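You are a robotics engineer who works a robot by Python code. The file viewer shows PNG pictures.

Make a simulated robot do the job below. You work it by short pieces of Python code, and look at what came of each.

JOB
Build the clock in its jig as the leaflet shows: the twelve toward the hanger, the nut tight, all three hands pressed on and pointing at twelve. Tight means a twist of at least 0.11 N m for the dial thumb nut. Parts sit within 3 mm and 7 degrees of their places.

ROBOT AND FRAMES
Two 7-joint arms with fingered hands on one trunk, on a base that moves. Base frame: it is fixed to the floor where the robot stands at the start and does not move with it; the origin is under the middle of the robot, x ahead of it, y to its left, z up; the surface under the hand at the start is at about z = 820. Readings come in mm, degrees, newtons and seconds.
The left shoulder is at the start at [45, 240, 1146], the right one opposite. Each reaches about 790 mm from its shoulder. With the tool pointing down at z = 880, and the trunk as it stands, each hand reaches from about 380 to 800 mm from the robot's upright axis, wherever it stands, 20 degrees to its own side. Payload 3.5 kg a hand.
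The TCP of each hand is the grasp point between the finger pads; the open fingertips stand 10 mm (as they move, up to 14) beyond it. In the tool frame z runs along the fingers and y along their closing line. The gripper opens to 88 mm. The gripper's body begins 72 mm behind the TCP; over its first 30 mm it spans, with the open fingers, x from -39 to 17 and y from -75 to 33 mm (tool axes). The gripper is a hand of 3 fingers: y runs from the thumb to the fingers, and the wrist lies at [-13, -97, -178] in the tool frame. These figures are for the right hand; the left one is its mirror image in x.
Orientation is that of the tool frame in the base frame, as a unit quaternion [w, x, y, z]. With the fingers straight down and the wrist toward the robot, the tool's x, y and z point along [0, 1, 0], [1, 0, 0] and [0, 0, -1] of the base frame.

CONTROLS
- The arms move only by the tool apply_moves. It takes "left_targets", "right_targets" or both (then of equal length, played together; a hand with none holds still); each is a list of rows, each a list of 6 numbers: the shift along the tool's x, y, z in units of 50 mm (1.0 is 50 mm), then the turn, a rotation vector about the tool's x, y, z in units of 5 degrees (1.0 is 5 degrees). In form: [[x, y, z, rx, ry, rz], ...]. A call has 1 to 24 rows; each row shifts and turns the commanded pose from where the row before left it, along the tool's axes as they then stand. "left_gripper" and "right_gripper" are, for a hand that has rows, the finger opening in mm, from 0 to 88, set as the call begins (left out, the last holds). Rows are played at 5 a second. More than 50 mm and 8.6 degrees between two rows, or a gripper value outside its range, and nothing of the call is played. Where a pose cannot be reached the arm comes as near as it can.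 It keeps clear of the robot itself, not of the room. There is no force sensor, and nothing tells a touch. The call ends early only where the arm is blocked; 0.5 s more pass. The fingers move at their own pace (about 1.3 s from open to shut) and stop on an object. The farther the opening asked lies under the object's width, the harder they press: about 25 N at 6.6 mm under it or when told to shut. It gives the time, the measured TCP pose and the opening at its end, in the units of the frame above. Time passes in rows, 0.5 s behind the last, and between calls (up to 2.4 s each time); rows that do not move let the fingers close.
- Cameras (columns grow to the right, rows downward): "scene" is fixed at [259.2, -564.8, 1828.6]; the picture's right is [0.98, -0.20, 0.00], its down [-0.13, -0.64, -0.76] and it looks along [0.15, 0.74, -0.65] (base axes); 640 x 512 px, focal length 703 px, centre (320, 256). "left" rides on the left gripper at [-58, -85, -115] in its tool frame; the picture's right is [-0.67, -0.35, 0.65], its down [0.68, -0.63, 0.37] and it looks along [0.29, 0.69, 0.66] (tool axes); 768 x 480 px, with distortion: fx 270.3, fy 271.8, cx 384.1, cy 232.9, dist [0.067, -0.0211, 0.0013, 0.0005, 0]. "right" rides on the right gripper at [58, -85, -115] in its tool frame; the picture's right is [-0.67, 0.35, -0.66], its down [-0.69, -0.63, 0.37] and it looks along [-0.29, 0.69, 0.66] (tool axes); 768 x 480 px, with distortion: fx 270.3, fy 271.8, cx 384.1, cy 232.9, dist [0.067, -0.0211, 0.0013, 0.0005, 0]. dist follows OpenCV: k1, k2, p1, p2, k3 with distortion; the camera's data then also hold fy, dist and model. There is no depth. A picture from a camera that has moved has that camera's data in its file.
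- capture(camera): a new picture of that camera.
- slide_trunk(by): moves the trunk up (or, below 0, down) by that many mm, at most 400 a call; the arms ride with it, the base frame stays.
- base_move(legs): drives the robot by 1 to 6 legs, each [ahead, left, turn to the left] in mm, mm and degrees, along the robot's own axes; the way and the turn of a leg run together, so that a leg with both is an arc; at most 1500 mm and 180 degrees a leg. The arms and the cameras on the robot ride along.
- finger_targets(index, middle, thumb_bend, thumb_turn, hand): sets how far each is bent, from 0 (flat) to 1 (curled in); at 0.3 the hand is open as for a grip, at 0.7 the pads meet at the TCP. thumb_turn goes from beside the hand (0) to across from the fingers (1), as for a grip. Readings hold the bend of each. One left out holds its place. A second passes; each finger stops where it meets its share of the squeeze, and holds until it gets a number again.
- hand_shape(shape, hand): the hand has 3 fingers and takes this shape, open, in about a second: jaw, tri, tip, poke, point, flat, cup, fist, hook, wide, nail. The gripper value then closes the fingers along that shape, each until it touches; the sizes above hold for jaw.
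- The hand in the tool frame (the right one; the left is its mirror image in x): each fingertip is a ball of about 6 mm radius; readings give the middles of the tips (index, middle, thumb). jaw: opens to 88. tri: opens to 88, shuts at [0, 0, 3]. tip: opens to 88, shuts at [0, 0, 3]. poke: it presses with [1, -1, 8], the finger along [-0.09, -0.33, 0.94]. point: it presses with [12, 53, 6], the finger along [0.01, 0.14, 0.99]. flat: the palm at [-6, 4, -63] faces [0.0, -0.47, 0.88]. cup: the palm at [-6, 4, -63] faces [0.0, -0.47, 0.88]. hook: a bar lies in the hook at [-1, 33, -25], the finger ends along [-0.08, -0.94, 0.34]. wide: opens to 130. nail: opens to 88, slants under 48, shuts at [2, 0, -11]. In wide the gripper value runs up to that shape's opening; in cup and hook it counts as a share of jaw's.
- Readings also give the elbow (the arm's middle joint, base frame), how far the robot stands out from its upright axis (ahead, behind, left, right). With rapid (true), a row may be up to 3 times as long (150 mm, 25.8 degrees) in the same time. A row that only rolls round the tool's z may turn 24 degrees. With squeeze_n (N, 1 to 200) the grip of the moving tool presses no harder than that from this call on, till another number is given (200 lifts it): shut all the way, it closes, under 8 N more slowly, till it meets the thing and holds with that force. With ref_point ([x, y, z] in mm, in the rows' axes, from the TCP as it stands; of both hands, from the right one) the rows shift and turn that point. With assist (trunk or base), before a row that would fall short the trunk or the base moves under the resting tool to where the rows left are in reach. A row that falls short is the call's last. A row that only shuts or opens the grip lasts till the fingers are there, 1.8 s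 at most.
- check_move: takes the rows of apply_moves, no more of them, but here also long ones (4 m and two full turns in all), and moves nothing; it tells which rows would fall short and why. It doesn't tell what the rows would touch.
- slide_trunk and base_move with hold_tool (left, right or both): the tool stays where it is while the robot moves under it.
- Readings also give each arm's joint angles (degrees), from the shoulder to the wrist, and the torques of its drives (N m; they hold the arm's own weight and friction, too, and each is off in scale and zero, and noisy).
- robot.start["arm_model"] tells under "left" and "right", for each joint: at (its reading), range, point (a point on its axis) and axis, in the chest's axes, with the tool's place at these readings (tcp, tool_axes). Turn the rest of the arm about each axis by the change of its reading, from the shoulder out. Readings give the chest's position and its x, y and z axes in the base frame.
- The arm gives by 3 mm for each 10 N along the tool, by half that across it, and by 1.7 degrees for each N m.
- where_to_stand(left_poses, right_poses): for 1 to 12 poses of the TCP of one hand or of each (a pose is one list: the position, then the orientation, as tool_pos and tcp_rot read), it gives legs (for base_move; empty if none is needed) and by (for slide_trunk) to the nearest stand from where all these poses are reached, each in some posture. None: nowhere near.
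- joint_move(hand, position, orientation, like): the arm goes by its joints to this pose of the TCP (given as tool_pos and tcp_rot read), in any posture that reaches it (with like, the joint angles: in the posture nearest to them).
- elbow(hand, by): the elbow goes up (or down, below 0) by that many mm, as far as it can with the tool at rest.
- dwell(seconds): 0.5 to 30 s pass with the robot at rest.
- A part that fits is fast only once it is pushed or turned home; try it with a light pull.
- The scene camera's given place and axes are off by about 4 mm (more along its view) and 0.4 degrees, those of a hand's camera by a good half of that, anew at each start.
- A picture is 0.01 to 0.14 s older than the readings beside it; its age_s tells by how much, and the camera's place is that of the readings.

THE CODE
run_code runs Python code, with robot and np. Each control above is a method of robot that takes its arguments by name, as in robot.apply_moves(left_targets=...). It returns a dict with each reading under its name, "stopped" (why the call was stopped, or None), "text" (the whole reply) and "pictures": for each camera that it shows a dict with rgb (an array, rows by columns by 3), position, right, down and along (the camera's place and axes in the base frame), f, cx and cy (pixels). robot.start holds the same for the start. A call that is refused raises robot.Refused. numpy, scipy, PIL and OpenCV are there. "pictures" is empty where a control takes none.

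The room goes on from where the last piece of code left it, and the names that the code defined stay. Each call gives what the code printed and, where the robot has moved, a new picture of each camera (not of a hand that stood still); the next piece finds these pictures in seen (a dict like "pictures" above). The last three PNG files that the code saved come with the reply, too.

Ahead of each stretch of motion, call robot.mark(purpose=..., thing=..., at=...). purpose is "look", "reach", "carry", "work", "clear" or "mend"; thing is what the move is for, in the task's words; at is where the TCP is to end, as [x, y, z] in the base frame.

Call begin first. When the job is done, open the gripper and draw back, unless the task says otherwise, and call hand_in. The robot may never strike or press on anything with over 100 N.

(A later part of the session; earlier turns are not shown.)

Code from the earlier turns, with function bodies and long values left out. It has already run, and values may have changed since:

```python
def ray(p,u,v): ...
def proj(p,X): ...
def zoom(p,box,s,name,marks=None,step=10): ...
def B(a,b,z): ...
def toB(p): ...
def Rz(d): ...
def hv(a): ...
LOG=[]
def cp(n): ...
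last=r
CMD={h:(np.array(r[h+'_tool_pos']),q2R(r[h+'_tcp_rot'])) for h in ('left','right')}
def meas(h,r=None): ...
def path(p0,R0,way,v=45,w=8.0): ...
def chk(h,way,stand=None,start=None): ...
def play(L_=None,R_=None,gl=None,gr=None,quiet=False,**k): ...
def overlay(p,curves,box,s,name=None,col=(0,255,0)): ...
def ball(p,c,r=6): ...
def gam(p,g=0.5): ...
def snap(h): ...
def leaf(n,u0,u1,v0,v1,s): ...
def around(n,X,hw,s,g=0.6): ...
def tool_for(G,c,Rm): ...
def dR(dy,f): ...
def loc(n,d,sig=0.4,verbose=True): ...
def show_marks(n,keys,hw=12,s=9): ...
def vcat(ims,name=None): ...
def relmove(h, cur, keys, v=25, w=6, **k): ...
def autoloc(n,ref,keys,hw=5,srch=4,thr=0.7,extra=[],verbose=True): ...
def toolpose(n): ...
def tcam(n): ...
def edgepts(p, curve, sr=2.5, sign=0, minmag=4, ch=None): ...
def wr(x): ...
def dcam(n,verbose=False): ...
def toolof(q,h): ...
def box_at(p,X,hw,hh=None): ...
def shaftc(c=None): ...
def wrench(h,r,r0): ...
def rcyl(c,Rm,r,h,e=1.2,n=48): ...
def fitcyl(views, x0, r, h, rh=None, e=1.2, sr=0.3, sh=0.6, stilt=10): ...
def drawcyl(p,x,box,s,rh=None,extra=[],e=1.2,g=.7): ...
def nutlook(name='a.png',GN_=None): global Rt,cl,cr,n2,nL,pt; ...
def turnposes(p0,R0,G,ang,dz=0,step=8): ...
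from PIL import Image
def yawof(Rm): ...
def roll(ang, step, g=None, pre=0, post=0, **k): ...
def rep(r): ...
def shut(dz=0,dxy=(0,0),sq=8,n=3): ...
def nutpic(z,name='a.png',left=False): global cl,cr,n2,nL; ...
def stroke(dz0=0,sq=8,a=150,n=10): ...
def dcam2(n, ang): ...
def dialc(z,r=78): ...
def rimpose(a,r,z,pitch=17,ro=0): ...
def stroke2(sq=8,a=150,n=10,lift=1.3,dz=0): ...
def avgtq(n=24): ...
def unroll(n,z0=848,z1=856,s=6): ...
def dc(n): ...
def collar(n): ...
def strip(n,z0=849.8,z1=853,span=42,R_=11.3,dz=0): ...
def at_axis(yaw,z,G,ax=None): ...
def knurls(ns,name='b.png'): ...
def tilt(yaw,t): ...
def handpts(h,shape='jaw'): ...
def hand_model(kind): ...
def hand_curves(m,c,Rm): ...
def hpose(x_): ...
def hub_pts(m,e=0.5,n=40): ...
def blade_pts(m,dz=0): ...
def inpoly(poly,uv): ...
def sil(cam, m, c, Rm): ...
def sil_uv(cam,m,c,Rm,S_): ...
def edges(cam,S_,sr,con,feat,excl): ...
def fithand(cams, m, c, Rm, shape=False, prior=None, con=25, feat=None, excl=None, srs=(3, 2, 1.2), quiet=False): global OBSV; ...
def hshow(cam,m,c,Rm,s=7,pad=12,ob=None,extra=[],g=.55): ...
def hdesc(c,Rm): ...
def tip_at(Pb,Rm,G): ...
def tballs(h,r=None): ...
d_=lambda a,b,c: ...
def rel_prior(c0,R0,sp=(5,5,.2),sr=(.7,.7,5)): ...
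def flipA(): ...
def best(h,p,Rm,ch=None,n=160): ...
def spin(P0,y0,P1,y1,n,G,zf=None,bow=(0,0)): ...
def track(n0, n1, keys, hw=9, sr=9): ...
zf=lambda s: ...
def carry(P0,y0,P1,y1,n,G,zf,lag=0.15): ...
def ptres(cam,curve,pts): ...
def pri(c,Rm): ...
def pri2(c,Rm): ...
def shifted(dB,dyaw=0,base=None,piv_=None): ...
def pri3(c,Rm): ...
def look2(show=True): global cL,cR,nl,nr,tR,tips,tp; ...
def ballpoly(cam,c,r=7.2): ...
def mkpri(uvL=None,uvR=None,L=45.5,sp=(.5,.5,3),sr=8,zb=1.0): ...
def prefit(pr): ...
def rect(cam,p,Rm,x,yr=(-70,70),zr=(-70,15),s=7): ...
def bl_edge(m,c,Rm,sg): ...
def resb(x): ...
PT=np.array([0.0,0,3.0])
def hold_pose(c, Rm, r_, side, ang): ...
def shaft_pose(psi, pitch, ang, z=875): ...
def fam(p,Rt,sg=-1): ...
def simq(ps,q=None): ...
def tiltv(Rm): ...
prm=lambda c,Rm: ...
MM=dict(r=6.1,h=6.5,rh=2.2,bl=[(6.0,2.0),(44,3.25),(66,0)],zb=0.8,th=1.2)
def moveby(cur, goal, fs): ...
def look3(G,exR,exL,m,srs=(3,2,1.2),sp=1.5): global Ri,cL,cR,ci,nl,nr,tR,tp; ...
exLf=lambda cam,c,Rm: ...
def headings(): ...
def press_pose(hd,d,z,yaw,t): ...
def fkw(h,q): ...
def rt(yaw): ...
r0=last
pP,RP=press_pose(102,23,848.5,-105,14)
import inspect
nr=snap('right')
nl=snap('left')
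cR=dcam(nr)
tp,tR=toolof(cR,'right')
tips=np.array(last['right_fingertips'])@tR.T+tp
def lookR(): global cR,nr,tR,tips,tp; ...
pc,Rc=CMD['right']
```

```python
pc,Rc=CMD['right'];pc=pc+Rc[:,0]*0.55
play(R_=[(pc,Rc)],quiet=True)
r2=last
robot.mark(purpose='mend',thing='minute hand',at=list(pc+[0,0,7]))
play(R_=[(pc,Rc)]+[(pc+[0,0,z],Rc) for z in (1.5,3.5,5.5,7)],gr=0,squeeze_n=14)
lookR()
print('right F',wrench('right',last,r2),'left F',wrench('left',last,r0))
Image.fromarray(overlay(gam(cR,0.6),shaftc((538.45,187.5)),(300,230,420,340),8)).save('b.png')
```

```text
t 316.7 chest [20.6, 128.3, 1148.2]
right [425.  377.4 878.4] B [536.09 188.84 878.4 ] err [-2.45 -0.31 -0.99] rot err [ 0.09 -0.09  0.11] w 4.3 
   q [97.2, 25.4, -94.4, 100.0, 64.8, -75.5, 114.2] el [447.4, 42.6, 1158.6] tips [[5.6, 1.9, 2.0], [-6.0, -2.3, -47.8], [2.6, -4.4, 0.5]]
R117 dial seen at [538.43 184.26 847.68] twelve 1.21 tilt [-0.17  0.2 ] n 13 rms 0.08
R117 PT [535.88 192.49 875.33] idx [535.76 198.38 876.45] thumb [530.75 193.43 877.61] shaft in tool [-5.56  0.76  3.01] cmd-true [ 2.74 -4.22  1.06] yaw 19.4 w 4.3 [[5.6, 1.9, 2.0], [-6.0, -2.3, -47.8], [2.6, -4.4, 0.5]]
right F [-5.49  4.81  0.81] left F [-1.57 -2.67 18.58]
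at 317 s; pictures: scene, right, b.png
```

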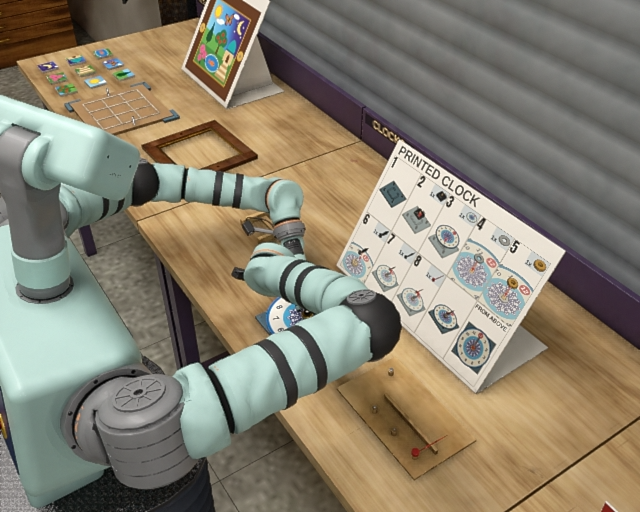

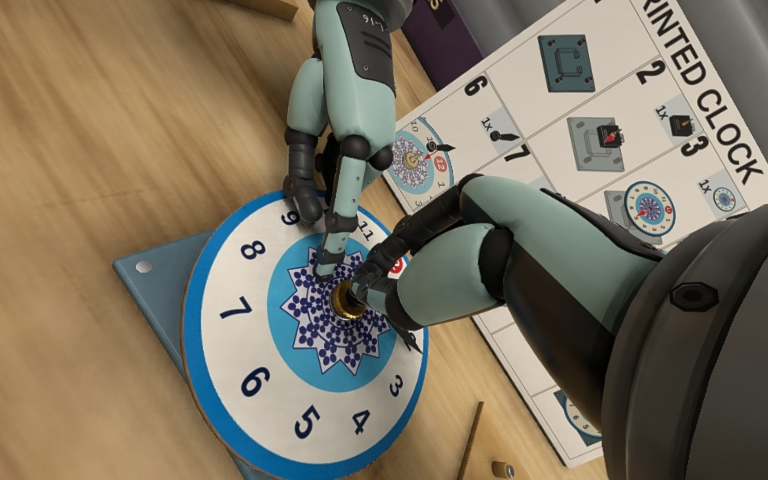

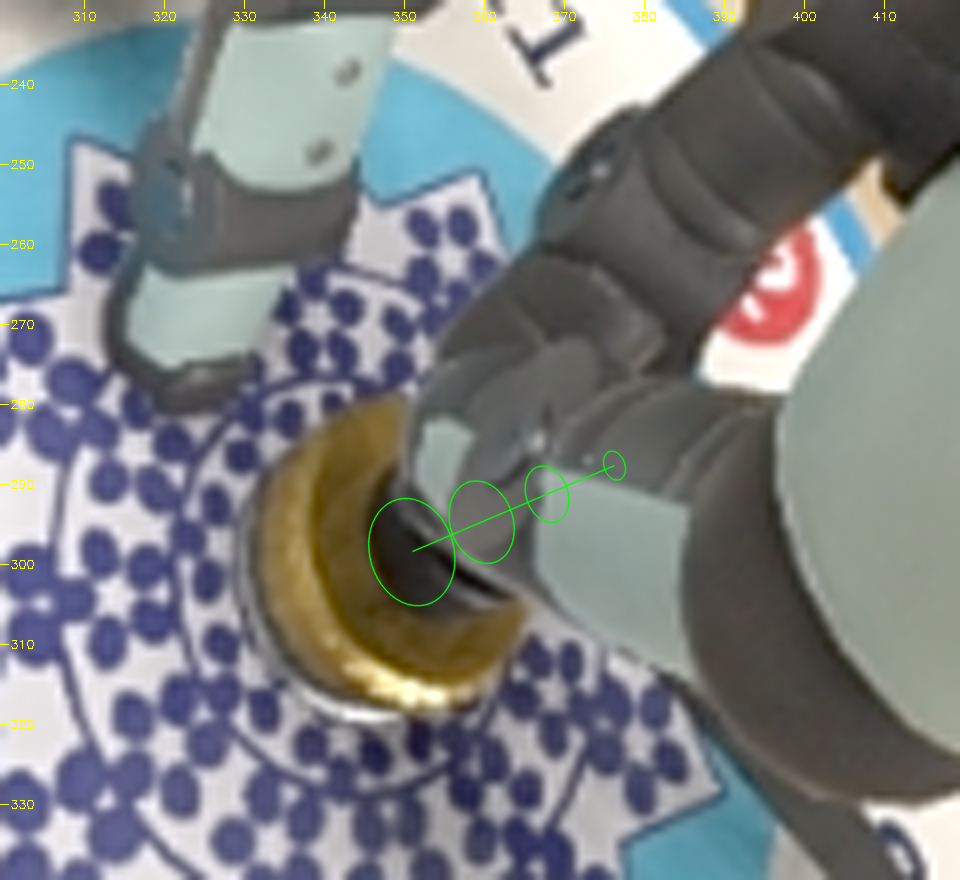

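```python
nl=snap('left')
Image.fromarray(zoom(gam(cp(nr),0.7),(320,230,460,380),7,None)).save('a.png')
Image.fromarray(zoom(gam(cp(nl),0.7),(300,140,420,250),8,None)).save('b.png')
print(nl,last['right_bend'],last['right_joint torques'],r2['right_joint torques'])
print(MM)
```

```text
L76 [0.72, 1.0, 0.68, 1.0] [13.32, 7.95, 6.16, -3.09, -0.71, -1.48, -0.15] [13.61, 2.75, 7.67, -0.58, -0.21, -0.26, 0.08]
{'r': 6.1, 'h': 6.5, 'rh': 2.2, 'bl': [(6.0, 2.0), (44, 3.25), (66, 0)], 'zb': 0.8, 'th': 1.2}
at 317 s; pictures: a.png, b.png
```

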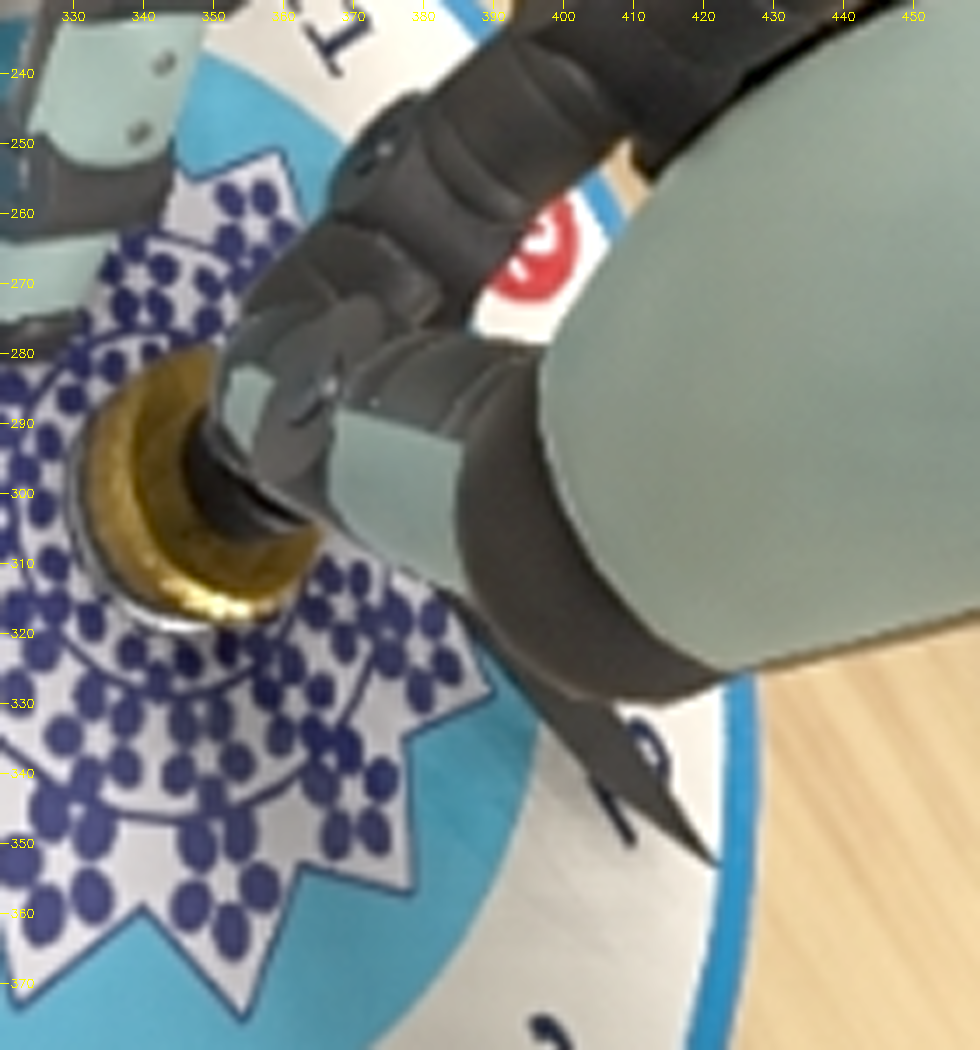

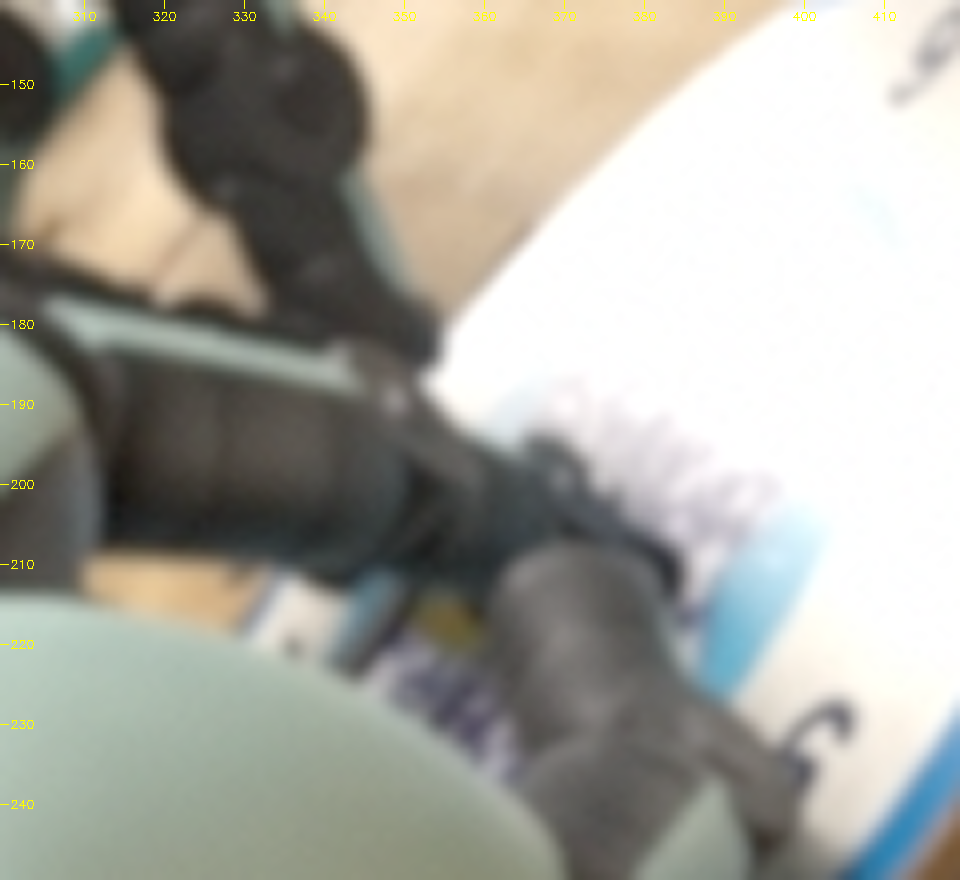

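```python
def tipsol(cam,uv,L=66):
    o=cam['position'];d=ray(cam,uv);d=d[0] if np.ndim(d)>1 else d
    out=[]
    for z in np.arange(856,882,2.):
        P_=toB(o+d*(z-o[2])/d[2]);v=P_[:2]-[538.45,187.5];out.append((z,np.hypot(*v),np.degrees(np.arctan2(v[1],v[0]))))
    return np.array(out)
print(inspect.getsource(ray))
print(tipsol(cR,(422.3,353.3)))
ims=[]
for z in (864,870):
    for hd in (-72,):
        pass
c115=dcam('R115')
Image.fromarray(zoom(gam(cp('R115'),0.7),(370,320,440,420),8,None)).save('a.png')
```

```text
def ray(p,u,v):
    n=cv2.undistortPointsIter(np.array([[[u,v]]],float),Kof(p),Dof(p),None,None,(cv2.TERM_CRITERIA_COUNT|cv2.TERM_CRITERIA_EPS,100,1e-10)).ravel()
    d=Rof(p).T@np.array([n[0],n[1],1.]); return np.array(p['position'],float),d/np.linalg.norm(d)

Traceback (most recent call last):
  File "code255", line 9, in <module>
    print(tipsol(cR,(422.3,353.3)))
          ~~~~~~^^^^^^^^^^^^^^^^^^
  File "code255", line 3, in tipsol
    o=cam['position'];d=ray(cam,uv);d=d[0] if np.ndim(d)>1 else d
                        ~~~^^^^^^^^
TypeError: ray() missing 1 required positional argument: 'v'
at 317 s; pictures: none, as the robot has not moved
```

```python
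def tipsol(cam,uv,zs=np.arange(858,882,2.)):
    o,d=ray(cam,*uv);out=[]
    for z in zs:
        P_=toB(o+d*(z-o[2])/d[2]);v=P_[:2]-[538.45,187.5];out.append((z,np.hypot(*v),np.degrees(np.arctan2(v[1],v[0]))))
    return np.array(out)
print(tipsol(cR,(422.3,353.3)))
c115=dcam('R115')
Image.fromarray(zoom(gam(cp('R115'),0.7),(370,320,440,420),8,None)).save('a.png')
```

```text
[[858.    62.85 -68.32]
 [860.    60.89 -69.58]
 [862.    58.96 -70.93]
 [864.    57.06 -72.38]
 [866.    55.2  -73.92]
 [868.    53.38 -75.56]
 [870.    51.61 -77.32]
 [872.    49.89 -79.2 ]
 [874.    48.23 -81.22]
 [876.    46.64 -83.38]
 [878.    45.11 -85.68]
 [880.    43.67 -88.14]]
R115 dial seen at [538.37 187.13 848.41] twelve 1.48 tilt [-0.09  0.16] n 8 rms 0.06
at 317 s; pictures: a.png
```

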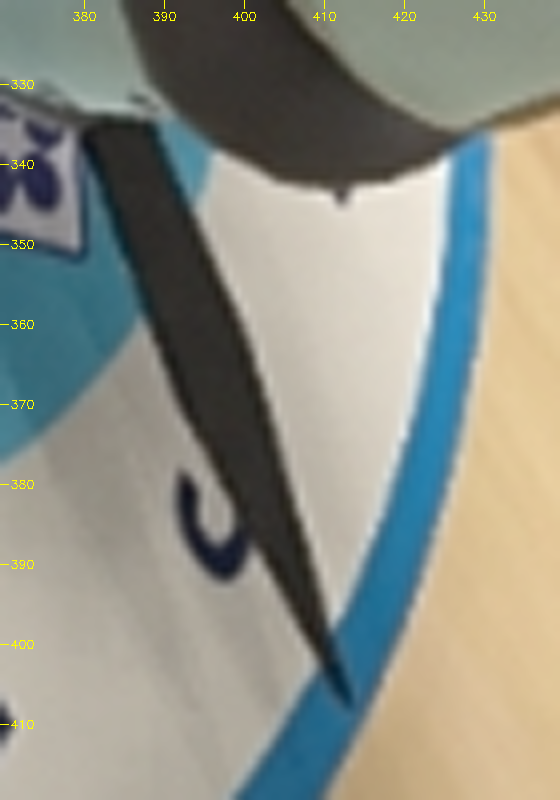

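```python
print(tipsol(c115,(413.5,408.3),[862,864,865,866]))
ps=seen['scene']
Image.fromarray(zoom(gam(ps,0.7),(240,270,340,350),9,None)).save('a.png')
Image.fromarray(zoom(gam(cp(nr),0.45),(335,275,430,360),11,None)).save('b.png')
```

```text
[[ 862.     67.99 -100.61]
 [ 864.     66.77 -102.14]
 [ 865.     66.18 -102.93]
 [ 866.     65.59 -103.73]]
at 317 s; pictures: a.png, b.png
```

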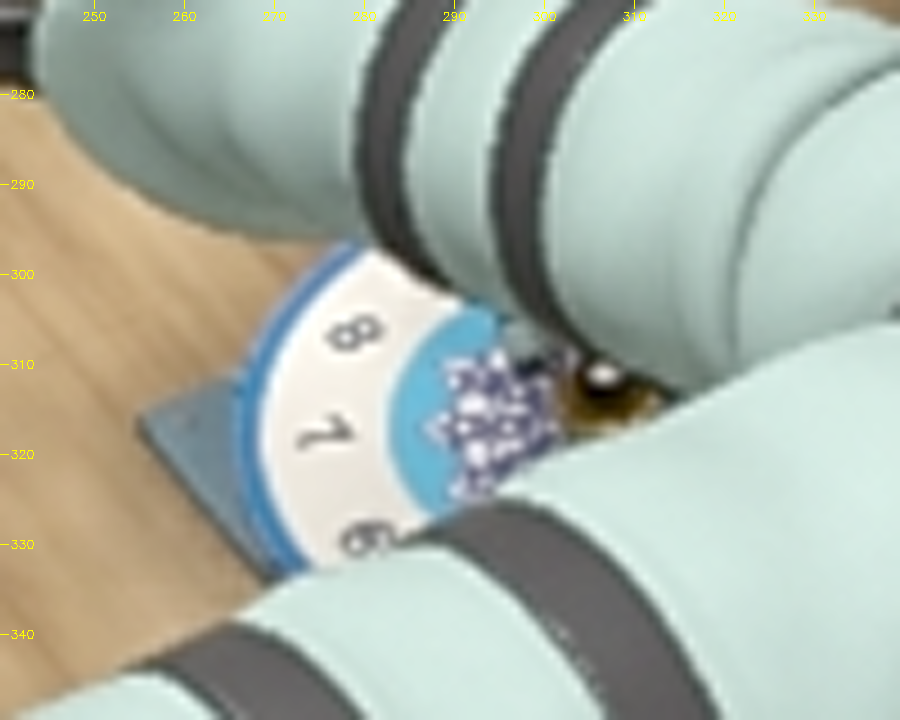

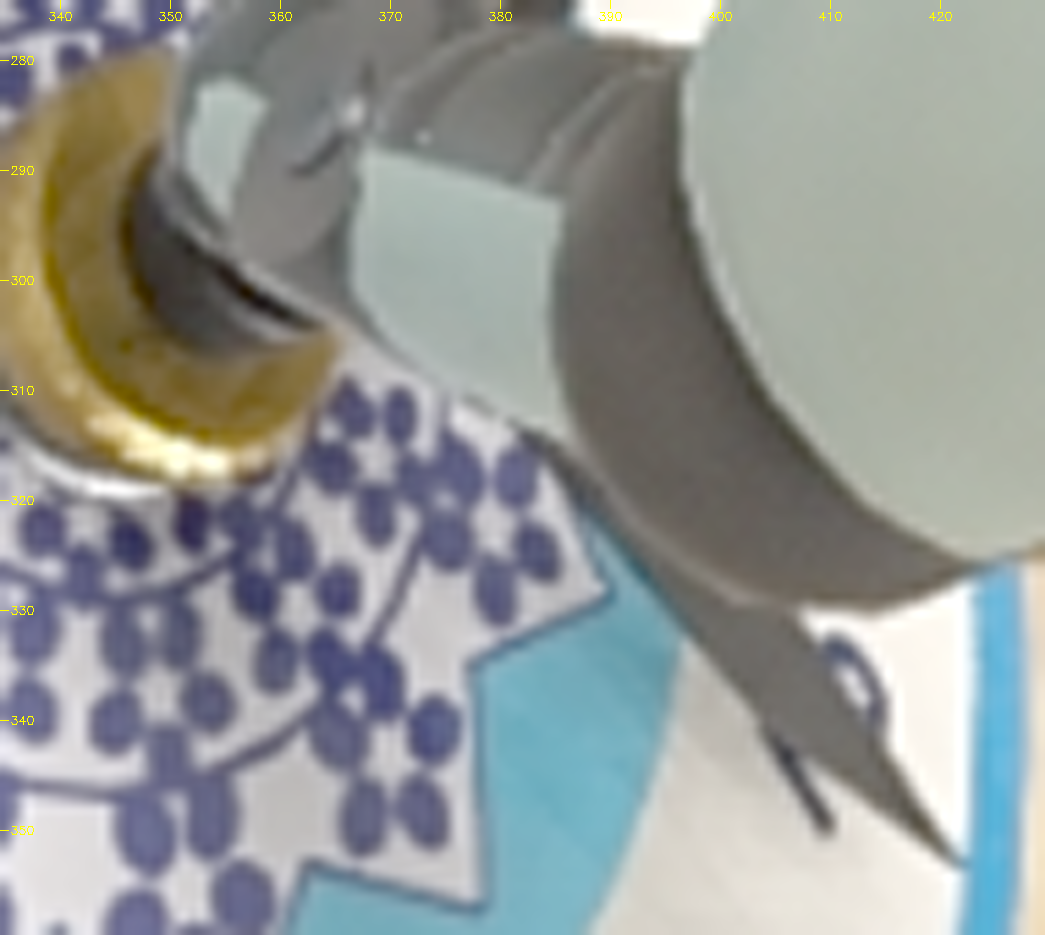

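```python
ci,Ri=hpose([538.45,187.5,870.5,-67,14,0])
pr=mkpri(uvR=np.array((422.3,353.3)),L=66,sp=(1.,1.,4),sr=12,zb=0.8)
cc,RR=prefit(pr)
ex=[[(300,200),(470,200),(470,324),(423,328),(414,332),(402,331.5),(394,327),(385,317),(365,308),(300,330)]]
m_,cM,RM=fithand([cR],MM,cc,RR,prior=pr,excl=[ex],con=15)
print(hdesc(cM,RM))
print('hub centre',toB(cM+RM[:,2]*3.25),'tip',toB(cM+RM@[66,0,.8]))
Image.fromarray(hshow(cR,MM,cM,RM,s=10,pad=25,ob=OBSV[0],extra=shaftc((538.45,187.5))+[ball(cR,tips[0]),ball(cR,tips[2])])).save('a.png')
```

```text
pre foot [538.45 187.49 870.57] heading -67.3 blade rise -13.1 axis [ 0.09 -0.21  0.97] 0.0033075976916014742
n [24] rms 0.28 sd [0.98 0.93 1.25 4.78 4.18 1.81] 
foot [538.35 187.49 869.33] heading -67.3 blade rise -12.4 axis [-0.02 -0.24  0.97]
hub centre [538.3  186.71 872.48] tip [563.24 127.84 855.93]
at 317 s; pictures: a.png
```

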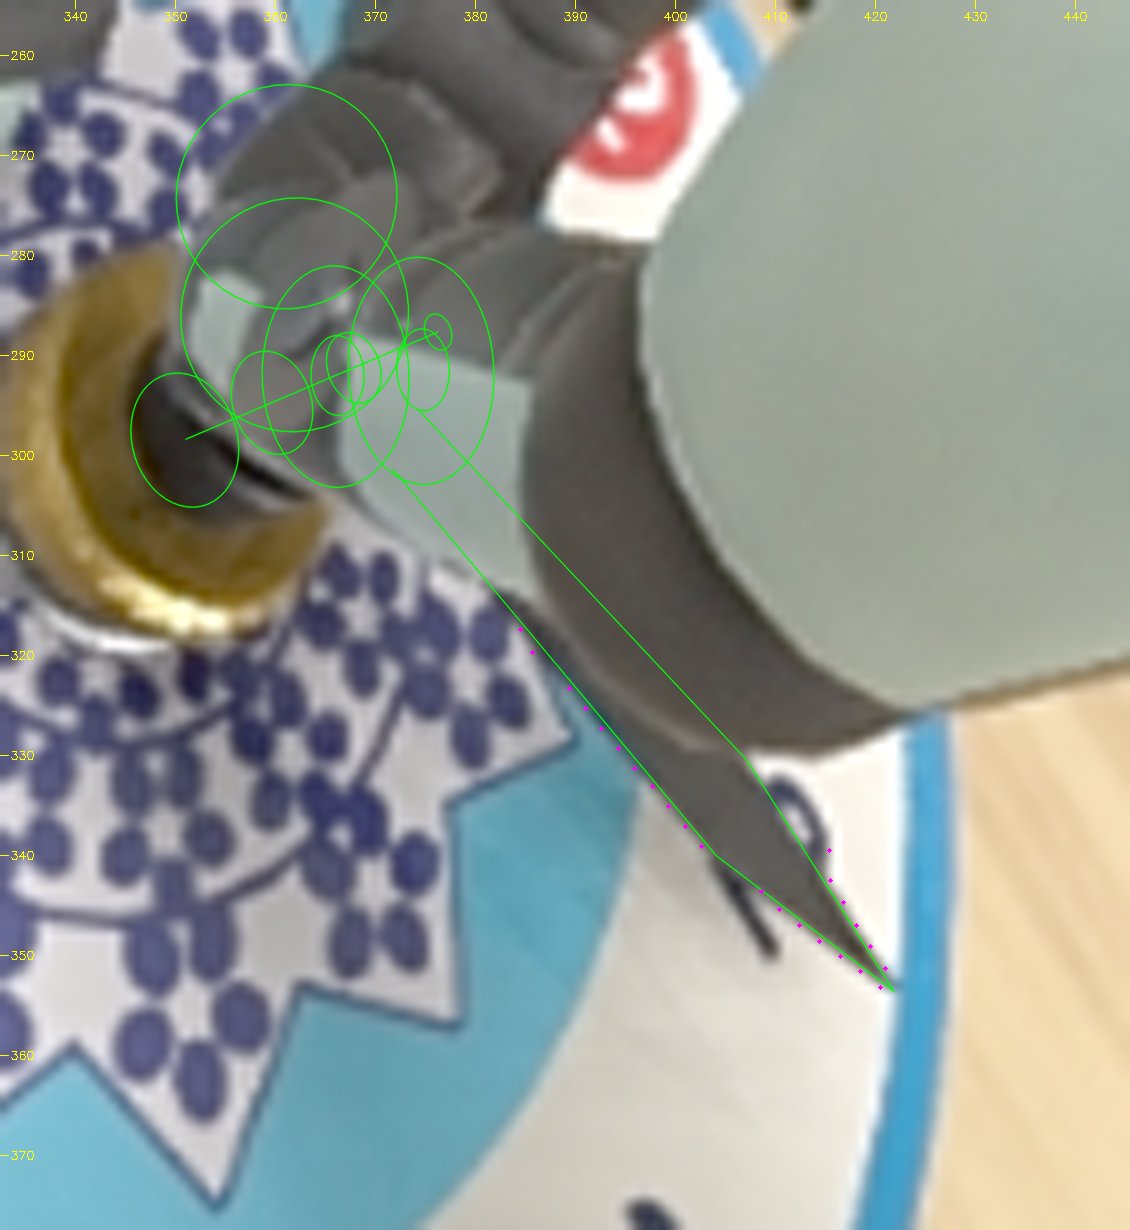

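```python
print(type(LOG),len(LOG),type(LOG[-1]))
for r in LOG[-16:]:
    try:
        p,Rm=meas('right',r);pl,_=meas('left',r)
        print(r['t'],'chest',toB(np.array(r['chest position'])),'ax',np.degrees(toB(np.array(r['chest axes'][2]))[:2]).round(2),'R',toB(p),'L',toB(pl),'w',r['right_gripper_width'],'FL',wrench('left',r,r0).round(1),r['robot x, y, heading'])
    except Exception as e: print(e)
for n in ['R%d'%i for i in range(108,118)]:
    try: dcam(n)
    except Exception as e: print(n,e)
print(toB(CMD['left'][0]),toB(pP),toB(CMD['right'][0]))
```

```text
<class 'list'> 170 <class 'dict'>
292.1 chest [  70.58  109.44 1146.7 ] ax [8.25 0.08] R [528.95 133.76 877.8 ] L [562.77 289.95 878.7 ] w 0.0 FL [-1.  -0.1  1.3] [11.0, 124.0, 22.3]
294.5 chest [  70.64  109.31 1146.7 ] ax [8.25 0.07] R [543.78 114.53 880.1 ] L [562.83 289.82 878.7 ] w 7.8 FL [-1.  -0.2  1.2] [11.0, 124.0, 22.3]
297.4 chest [  70.46  109.93 1146.7 ] ax [8.24 0.11] R [539.8  184.95 887.2 ] L [563.01 289.75 878.7 ] w 26.1 FL [-0.9 -0.2  0.8] [11.0, 123.9, 22.3]
298.6 chest [  70.4   110.06 1146.7 ] ax [8.24 0.11] R [537.25 186.64 871.9 ] L [562.77 289.95 878.7 ] w 19.4 FL [-1.1  0.   1. ] [11.0, 124.0, 22.3]
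299.7 chest [  70.5   110.02 1146.7 ] ax [8.24 0.11] R [539.18 183.69 870.2 ] L [562.87 289.92 878.6 ] w 8.0 FL [-0.8 -0.5  0.8] [11.0, 123.9, 22.3]
300.8 chest [  70.57  109.67 1146.7 ] ax [8.25 0.09] R [539.86 183.52 873.1 ] L [562.83 289.82 878.7 ] w 8.0 FL [-0.8 -0.7  0.7] [11.0, 123.9, 22.3]
302.4 chest [  70.64  109.31 1146.7 ] ax [8.25 0.07] R [538.78 185.37 871.7 ] L [562.98 289.66 878.6 ] w 8.7 FL [-1.  -0.6  0.7] [11.0, 123.9, 22.3]
305.4 chest [  70.47  109.7  1146.7 ] ax [8.24 0.09] R [538.59 184.37 871.9 ] L [556.87 278.65 891.5 ] w 16.1 FL [-0.1 -0.4 -0.2] [11.0, 124.0, 22.3]
307.0 chest [  70.47  109.7  1146.7 ] ax [8.24 0.09] R [538.68 184.33 871.8 ] L [556.44 278.39 891.7 ] w 16.1 FL [0. 0. 0.] [11.0, 124.0, 22.3]
308.9 chest [  69.96  110.02 1147.5 ] ax [8.2  0.11] R [538.35 184.57 871.8 ] L [559.31 256.59 836.6 ] w 16.1 FL [0.3 2.4 8.1] [11.0, 124.0, 22.3]
309.8 chest [  70.44  109.61 1148.7 ] ax [8.16 0.12] R [538.2 184.2 871.9] L [559.39 257.31 833.3 ] w 16.1 FL [-0.7  2.8 15.5] [11.0, 124.0, 22.3]
311.3 chest [  69.51  109.45 1148.  ] ax [8.17 0.05] R [538.67 182.71 871.  ] L [559.29 256.27 836.1 ] w 7.0 FL [-1.9  0.1 18.3] [11.0, 123.9, 22.3]
313.7 chest [  68.84  107.56 1147.6 ] ax [8.12 0.05] R [537.98 184.72 870.7 ] L [558.76 254.98 836.3 ] w 14.5 FL [-3.  -2.  18.7] [11.0, 123.9, 22.3]
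314.1 chest [  68.96  107.84 1147.6 ] ax [8.13 0.06] R [538.   185.04 870.7 ] L [558.91 255.35 836.5 ] w 14.5 FL [-2.6 -1.3 19.2] [11.0, 124.0, 22.3]
314.6 chest [  68.92  107.75 1147.6 ] ax [8.13 0.06] R [538.48 185.17 871.6 ] L [558.91 255.35 836.6 ] w 14.5 FL [-2.5 -0.8 19.6] [11.0, 124.0, 22.3]
316.7 chest [  67.55  111.01 1148.2 ] ax [8.07 0.13] R [536.09 188.84 878.4 ] L [557.99 255.73 835.9 ] w 4.3 FL [-1.6 -2.7 18.6] [10.9, 124.0, 22.3]
R108 dial seen at [536.98 186.17 847.59] twelve 0.92 tilt [-0.42  0.08] n 17 rms 0.10
R109 dial seen at [537.08 185.41 849.09] twelve 1.83 tilt [-0.68 -0.27] n 17 rms 0.12
R110 dial seen at [537.7  186.47 849.04] twelve 1.90 tilt [-0.2   0.51] n 15 rms 0.10
R111 dial seen at [539.   186.37 847.16] twelve 1.54 tilt [-0.2   0.07] n 14 rms 0.08
R112 dial seen at [539.04 186.12 846.97] twelve 1.53 tilt [-0.04  0.17] n 8 rms 0.04
R113 dial seen at [538.15 185.27 848.38] twelve 1.31 tilt [-0.34  0.25] n 10 rms 0.09
R114 dial seen at [538.14 185.27 848.38] twelve 1.31 tilt [-0.33  0.24] n 10 rms 0.09
R115 dial seen at [538.37 187.13 848.41] twelve 1.48 tilt [-0.09  0.16] n 8 rms 0.06
R116 dial seen at [538.23 186.88 848.46] twelve 1.42 tilt [-0.28  0.19] n 9 rms 0.09
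R117 dial seen at [538.43 184.26 847.68] twelve 1.21 tilt [-0.17  0.2 ] n 13 rms 0.08
[558.89 257.77 829.5 ] [558.89 257.77 841.5 ] [538.48 188.2  879.39]
at 317 s; pictures: none, as the robot has not moved
```

```python
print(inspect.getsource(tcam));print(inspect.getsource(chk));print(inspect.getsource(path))
rv=[r for r in LOG if abs(r['t']-302.4)<.06][0];pV,RV=meas('left',rv);print(rv['left_shape'],toB(pV),toB(RV[:,0]),toB(RV[:,1]),toB(RV[:,2]))
print('RP',toB(RP[:,0]),toB(RP[:,1]),toB(RP[:,2]))
S=B(538.45,187.5,870)
for nm,(p_,R_) in dict(old=(pV,RV),old25=(pV+d_(0,25,0),RV),a=(pP+d_(0,60,40),RP),b=(pP+d_(20,60,40),RP),c=(pP+d_(30,55,30),RP)).items():
    cam=tcam('left',p_,R_)
    print(nm,toB(p_),'cam',toB(cam['position']),'shaft',proj(cam,S)[0],'12',proj(cam,B(604,187.5,866))[0],'idx tip',toB(p_+R_@[-12,53,0]))
```

```text
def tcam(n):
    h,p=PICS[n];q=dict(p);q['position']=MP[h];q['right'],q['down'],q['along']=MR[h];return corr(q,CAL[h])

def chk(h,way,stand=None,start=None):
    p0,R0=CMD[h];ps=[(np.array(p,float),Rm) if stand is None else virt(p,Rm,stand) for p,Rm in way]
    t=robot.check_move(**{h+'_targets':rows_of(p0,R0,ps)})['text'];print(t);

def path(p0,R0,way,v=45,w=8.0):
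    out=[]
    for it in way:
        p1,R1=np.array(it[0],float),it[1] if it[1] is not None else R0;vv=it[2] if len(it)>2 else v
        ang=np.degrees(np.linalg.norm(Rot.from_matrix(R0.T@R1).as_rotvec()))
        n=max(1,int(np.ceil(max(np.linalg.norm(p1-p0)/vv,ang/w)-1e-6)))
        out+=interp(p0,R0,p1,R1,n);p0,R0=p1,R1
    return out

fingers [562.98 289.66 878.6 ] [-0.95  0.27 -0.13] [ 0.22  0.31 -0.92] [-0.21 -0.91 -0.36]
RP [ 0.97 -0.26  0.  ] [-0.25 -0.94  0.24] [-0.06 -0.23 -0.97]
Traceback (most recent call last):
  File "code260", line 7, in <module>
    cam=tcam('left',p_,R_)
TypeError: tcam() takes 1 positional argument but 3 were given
at 317 s; pictures: none, as the robot has not moved
```

```python
def vcam(h,p_,R_):
    q=dict(tcam({'left':nl,'right':nr}[h]));q['position']=p_+R_@np.array(q['position']);q['right'],q['down'],q['along']=[R_@np.array(q[k]) for k in('right','down','along')];return q
S=B(538.45,187.5,870)
for nm,(p_,R_) in dict(now=meas('left'),a=(pP+d_(0,60,40),RP),b=(pP+d_(-25,55,35),RP),c=(pP+d_(-40,55,25),RP),d=(pP+d_(-40,50,45),RP),e=(pP+d_(-60,45,25),RP)).items():
    cam=vcam('left',p_,R_)
    print(nm,toB(p_),'cam',toB(cam['position']),'shaft',proj(cam,S)[0],'12',proj(cam,B(604,187.5,866))[0],'idx tip',toB(p_+R_@[-12,53,0]),proj(cam,p_+R_@[-12,53,0])[0])
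Image.fromarray(zoom(gam(cp(nl),0.7),(200,100,560,380),4,None,step=20)).save('b.png')
```

```text
now [557.99 255.73 835.9 ] cam [533.14 378.47 923.35] shaft [346.61 195.49] 12 [297.35 270.54] idx tip [532.98 209.65 850.21] [381.12 212.27]
a [558.89 317.77 881.5 ] cam [532.78 437.92 972.12] shaft [368.02 207.29] 12 [332.32 261.69] idx tip [533.99 271.2  894.32] [381.12 212.27]
b [533.89 312.77 876.5 ] cam [507.78 432.92 967.12] shaft [350.35 226.41] 12 [314.09 281.69] idx tip [508.99 266.2  889.32] [381.12 212.27]
c [518.89 312.77 866.5 ] cam [492.78 432.92 957.12] shaft [332.9  233.54] 12 [296.21 289.66] idx tip [493.99 266.2  879.32] [381.12 212.27]
d [518.89 307.77 886.5 ] cam [492.78 427.92 977.12] shaft [350.43 245.63] 12 [314.2  300.48] idx tip [493.99 261.2  899.32] [381.12 212.27]
e [498.89 302.77 866.5 ] cam [472.78 422.92 957.12] shaft [322.07 254.35] 12 [284.16 312.12] idx tip [473.99 256.2  879.32] [381.12 212.27]
at 317 s; pictures: b.png
```

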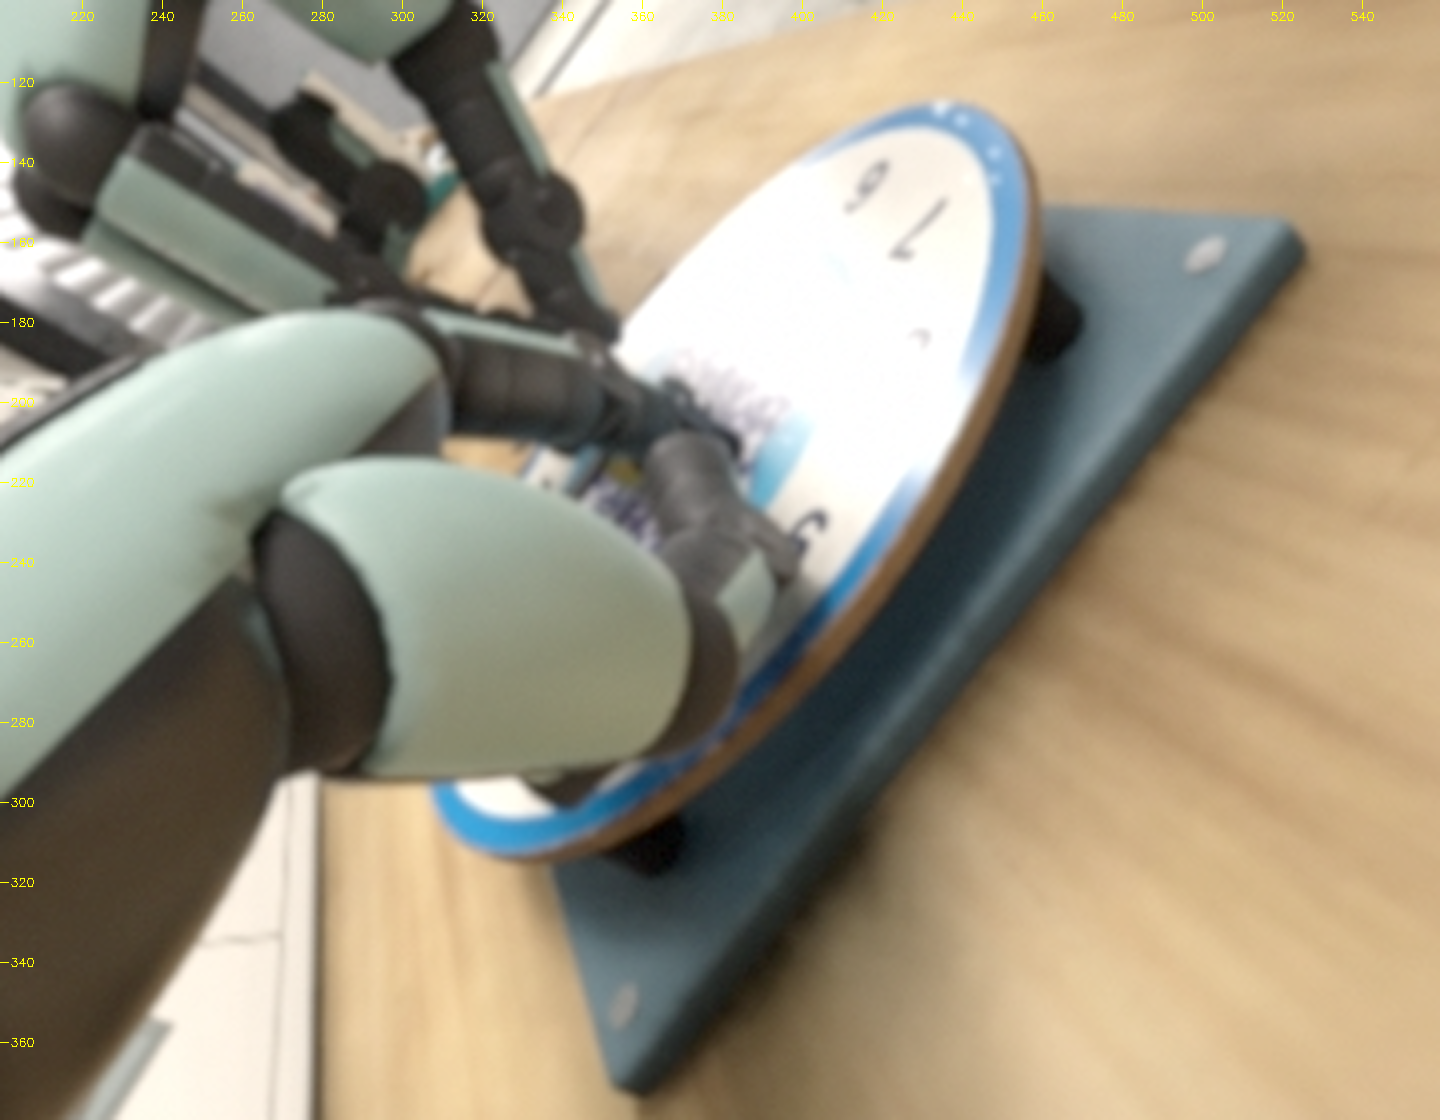

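```python
for dd,yw in [((35,55,40),10),((35,55,40),20),((20,55,40),25),((50,50,45),10),((10,55,35),30),((30,60,30),25)]:
    p_=pP+d_(*dd);R_=Rz(yw)@RP;cam=vcam('left',p_,R_)
    print(dd,yw,toB(p_),'cam',toB(cam['position']),'shaft',proj(cam,S)[0],'12',proj(cam,B(604,187.5,866))[0],'idx tip',toB(p_+R_@[-12,53,0]),'wrist',toB(p_+R_@[13,-97,-178]))
    chk('left',[(pP+d_(0,5,20),RP),(p_,R_)])
print(last['left_joint angles'],[j['range'] for j in robot.start['arm_model']['left']['joints']] if 'joints' in robot.start['arm_model']['left'] else robot.start['arm_model']['left'])
```

```text
(35, 55, 40) 10 [593.89 312.77 881.5 ] cam [547.32 426.56 972.12] shaft [409.29 162.74] 12 [367.36 217.9 ] idx tip [577.46 262.58 894.32] wrist [ 618.8   448.29 1030.75]
every row is in reach
left fingertips at the last pose, as now bent (base frame): [[436.0, 460.0, 894.0], [434.0, 531.0, 926.0], [423.0, 489.0, 908.0]]
(35, 55, 40) 20 [593.89 312.77 881.5 ] cam [528.26 416.74 972.12] shaft [429.7  146.77] 12 [381.81 201.12] idx tip [586.42 260.49 894.32] wrist [ 594.89  450.56 1030.75]
every row is in reach
left fingertips at the last pose, as now bent (base frame): [[445.0, 461.0, 894.0], [431.0, 531.0, 926.0], [428.0, 488.0, 908.0]]
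(20, 55, 40) 25 [578.89 312.77 881.5 ] cam [504.45 410.62 972.12] shaft [427.19 152.06] 12 [378.85 203.05] idx tip [576.01 260.04 894.32] wrist [ 567.88  450.12 1030.75]
every row is in reach
left fingertips at the last pose, as now bent (base frame): [[436.0, 457.0, 894.0], [416.0, 526.0, 926.0], [416.0, 482.0, 908.0]]
(50, 50, 45) 10 [608.89 307.77 886.5 ] cam [562.32 421.56 977.12] shaft [425.97 154.37] 12 [382.07 211.27] idx tip [592.46 257.58 899.32] wrist [ 633.8   443.29 1035.75]
every row is in reach
left fingertips at the last pose, as now bent (base frame): [[452.0, 461.0, 899.0], [450.0, 532.0, 931.0], [439.0, 490.0, 913.0]]
(10, 55, 35) 30 [568.89 312.77 876.5 ] cam [486.21 403.76 967.12] shaft [424.75 149.02] 12 [375.72 198.02] idx tip [570.61 259.99 889.32] wrist [ 545.95  448.64 1025.75]
every row is in reach
left fingertips at the last pose, as now bent (base frame): [[431.0, 455.0, 889.0], [405.0, 522.0, 921.0], [409.0, 478.0, 903.0]]
(30, 60, 30) 25 [588.89 317.77 871.5 ] cam [514.45 415.62 962.12] shaft [427.54 133.24] 12 [378.1  187.67] idx tip [586.01 265.04 884.32] wrist [ 577.88  455.12 1020.75]
every row is in reach
left fingertips at the last pose, as now bent (base frame): [[443.0, 466.0, 884.0], [423.0, 534.0, 916.0], [423.0, 490.0, 898.0]]
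[61.5, 48.8, -59.5, 70.7, -77.1, 83.1, 67.3] {'at': [-21.09, 84.53, 57.34, 125.31, 118.25, -98.94, 57.0], 'range': [[-66.0, 170.0], [-23.0, 147.0], [-147.0, 147.0], [2.0, 144.0], [-164.0, 164.0], [-164.0, 164.0], [-172.0, 172.0]], 'point': [[37.1, 170.9, 1.2], [29.9, 237.9, 2.6], [17.4, 327.2, -3.7], [10.7, 539.8, -0.8], [86.2, 524.8, 56.5], [225.8, 437.9, 160.2], [264.9, 438.0, 121.5]], 'axis': [[0.0009, -0.9548, -0.2972], [0.9338, 0.1072, -0.3414], [0.1387, -0.9879, 0.0692], [0.6081, 0.0298, -0.7933], [-0.7181, 0.4468, -0.5336], [-0.8666, -0.4708, -0.1653], [-0.7104, -0.0019, 0.7038]], 'slides': [False, False, False, False, False, False, False], 'tcp': [347.2, 425.7, -1.9], 'tool_axes': [[0.0004, 1.0, 0.0031], [0.9896, -0.0009, 0.1437], [0.1437, 0.003, -0.9896]]}
at 317 s; pictures: scene
```

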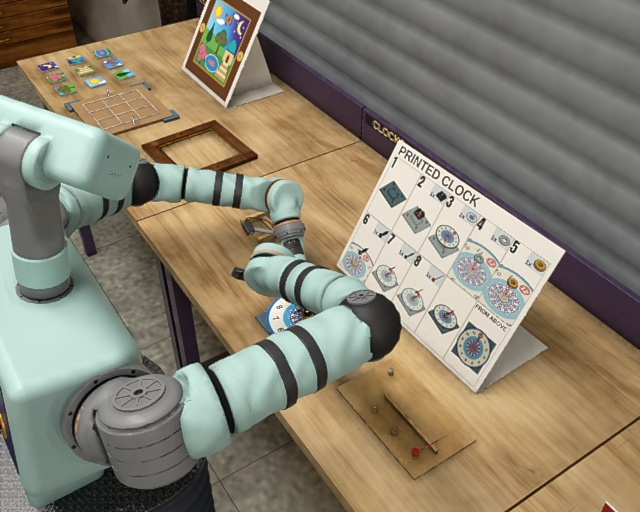

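```python
pLs,RLs=pP+d_(42,52,28),Rz(23)@RP
robot.mark(purpose='mend',thing='minute hand',at=list(pLs))
pc,Rc=CMD['right'];u_=d_(np.cos(np.radians(123)),np.sin(np.radians(123)),0)
pl0=CMD['left'][0]
Ls=[(pl0,RP),(pl0+[0,0,6],RP),(pP+[0,0,3],RP),(pP+d_(1,6,14),RP)]+path(pP+d_(1,6,14),RP,[(pLs,RLs)],v=16,w=5)
Rs=[(pc+u_*1.5,Rc),(pc+u_*3.0,Rc)]
play(L_=Ls,R_=Rs)
lookR();nl=snap('left');cL=dcam(nl)
print('right F',wrench('right',last,r2))
Image.fromarray(around(nr,B(545,170,866),70,7,0.6)).save('a.png')
Image.fromarray(around(nl,B(545,180,866),55,9,0.7)).save('b.png')
```

```text
t 319.6 chest [23.1, 128.6, 1147.2]
left [440.7 511.2 868.9] B [601.18 306.79 868.9 ] err [ 1.39 -2.65 -0.6 ] rot err [ 0.21 -0.02 -0.4 ] w 80.5 
   q [58.2, 57.6, -53.2, 76.9, -76.1, 68.3, 89.4] el [97.6, 630.6, 1061.6] tips [[-11.9, 51.3, -0.3], [7.0, -5.3, -48.2], [-15.4, 26.1, -22.2]]
right [423.7 380.5 880.1] B [536.06 192.2  880.1 ] err [-1.29  1.08  0.71] rot err [ 0.09 -0.09  0.  ] w 0.0 
   q [97.4, 25.1, -94.3, 100.1, 65.0, -76.1, 114.7] el [449.9, 47.3, 1159.4] tips [[1.7, -0.3, 2.5], [-6.0, -2.3, -47.8], [2.3, -3.4, 2.4]]
R118 dial seen at [538.37 183.99 850.45] twelve 0.86 tilt [-0.16 -0.81] n 18 rms 0.09
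R118 PT [535.82 195.71 874.79] idx [534.94 197.2  875.26] thumb [531.82 196.72 875.2 ] shaft in tool [-8.61 -0.3   3.09] cmd-true [ 1.17 -4.97  1.6 ] yaw 19.8 w 0.0 [[1.7, -0.3, 2.5], [-6.0, -2.3, -47.8], [2.3, -3.4, 2.4]]
Traceback (most recent call last):
  File "code263", line 9, in <module>
    lookR();nl=snap('left');cL=dcam(nl)
                               ~~~~^^^^
  File "code73", line 6, in dcam
    ms=dmatch(p,pose,srch=sr,s=4 if sr<2 else 3,thr=0.8);pose,e=dsolve([(p,ms)],pose)
                                                                ~~~~~~^^^^^^^^^^^^^^^
  File "code52", line 20, in dsolve
    s=least_squares(res,np.zeros(6),loss='soft_l1',f_scale=0.4);x=s.x
  File "code52", line 19, in res
    return np.concatenate([(proj(pic,np.array([o[0] for o in ms])@Rm.T+pose[0]+x[:3])-np.array([o[1] for o in ms])).ravel() for pic,ms in obs if len(ms)])
           ~~~~~~~~~~~~~~^^^^^^^^^^^^^^^^^^^^^^^^^^^^^^^^^^^^^^^^^^^^^^^^^^^^^^^^^^^^^^^^^^^^^^^^^^^^^^^^^^^^^^^^^^^^^^^^^^^^^^^^^^^^^^^^^^^^^^^^^^^^^^^^^
ValueError: need at least one array to concatenate
at 320 s; pictures: scene, right, left
```

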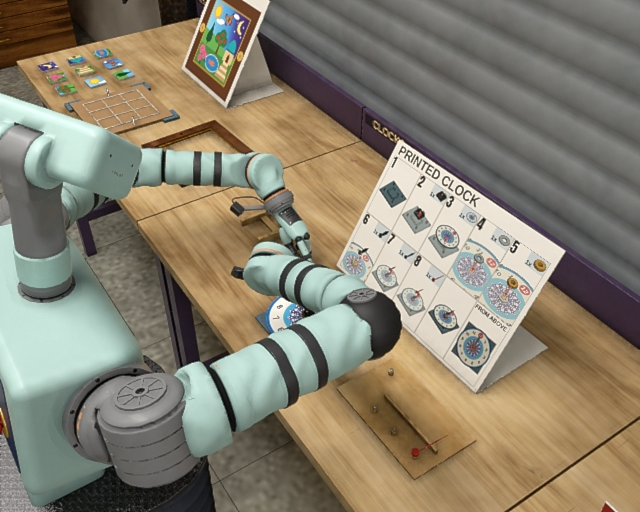

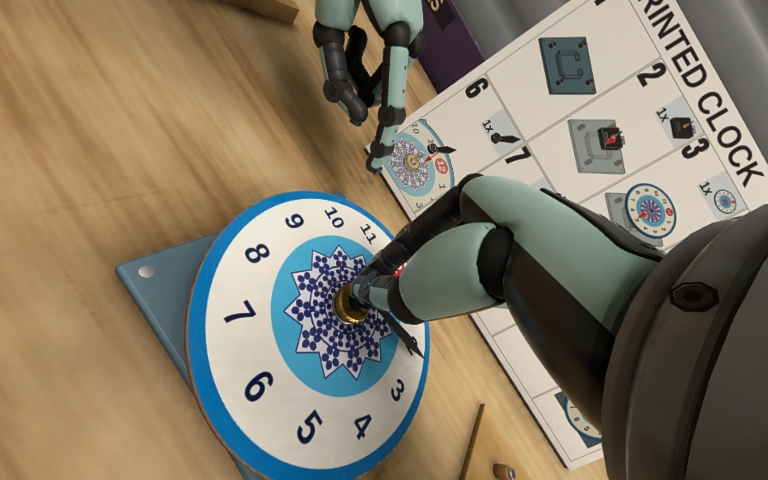

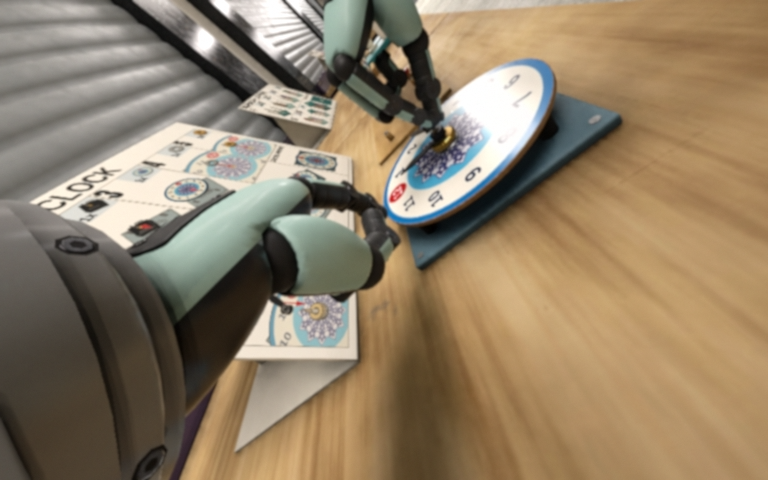

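```python
print('right F',wrench('right',last,r2))
Image.fromarray(around(nr,B(545,170,866),60,8,0.6)).save('a.png')
Image.fromarray(zoom(gam(cp(nl),0.7),(375,70,495,200),8,None)).save('b.png')
```

```text
right F [-3.1   4.78  2.78]
at 320 s; pictures: a.png, b.png
```

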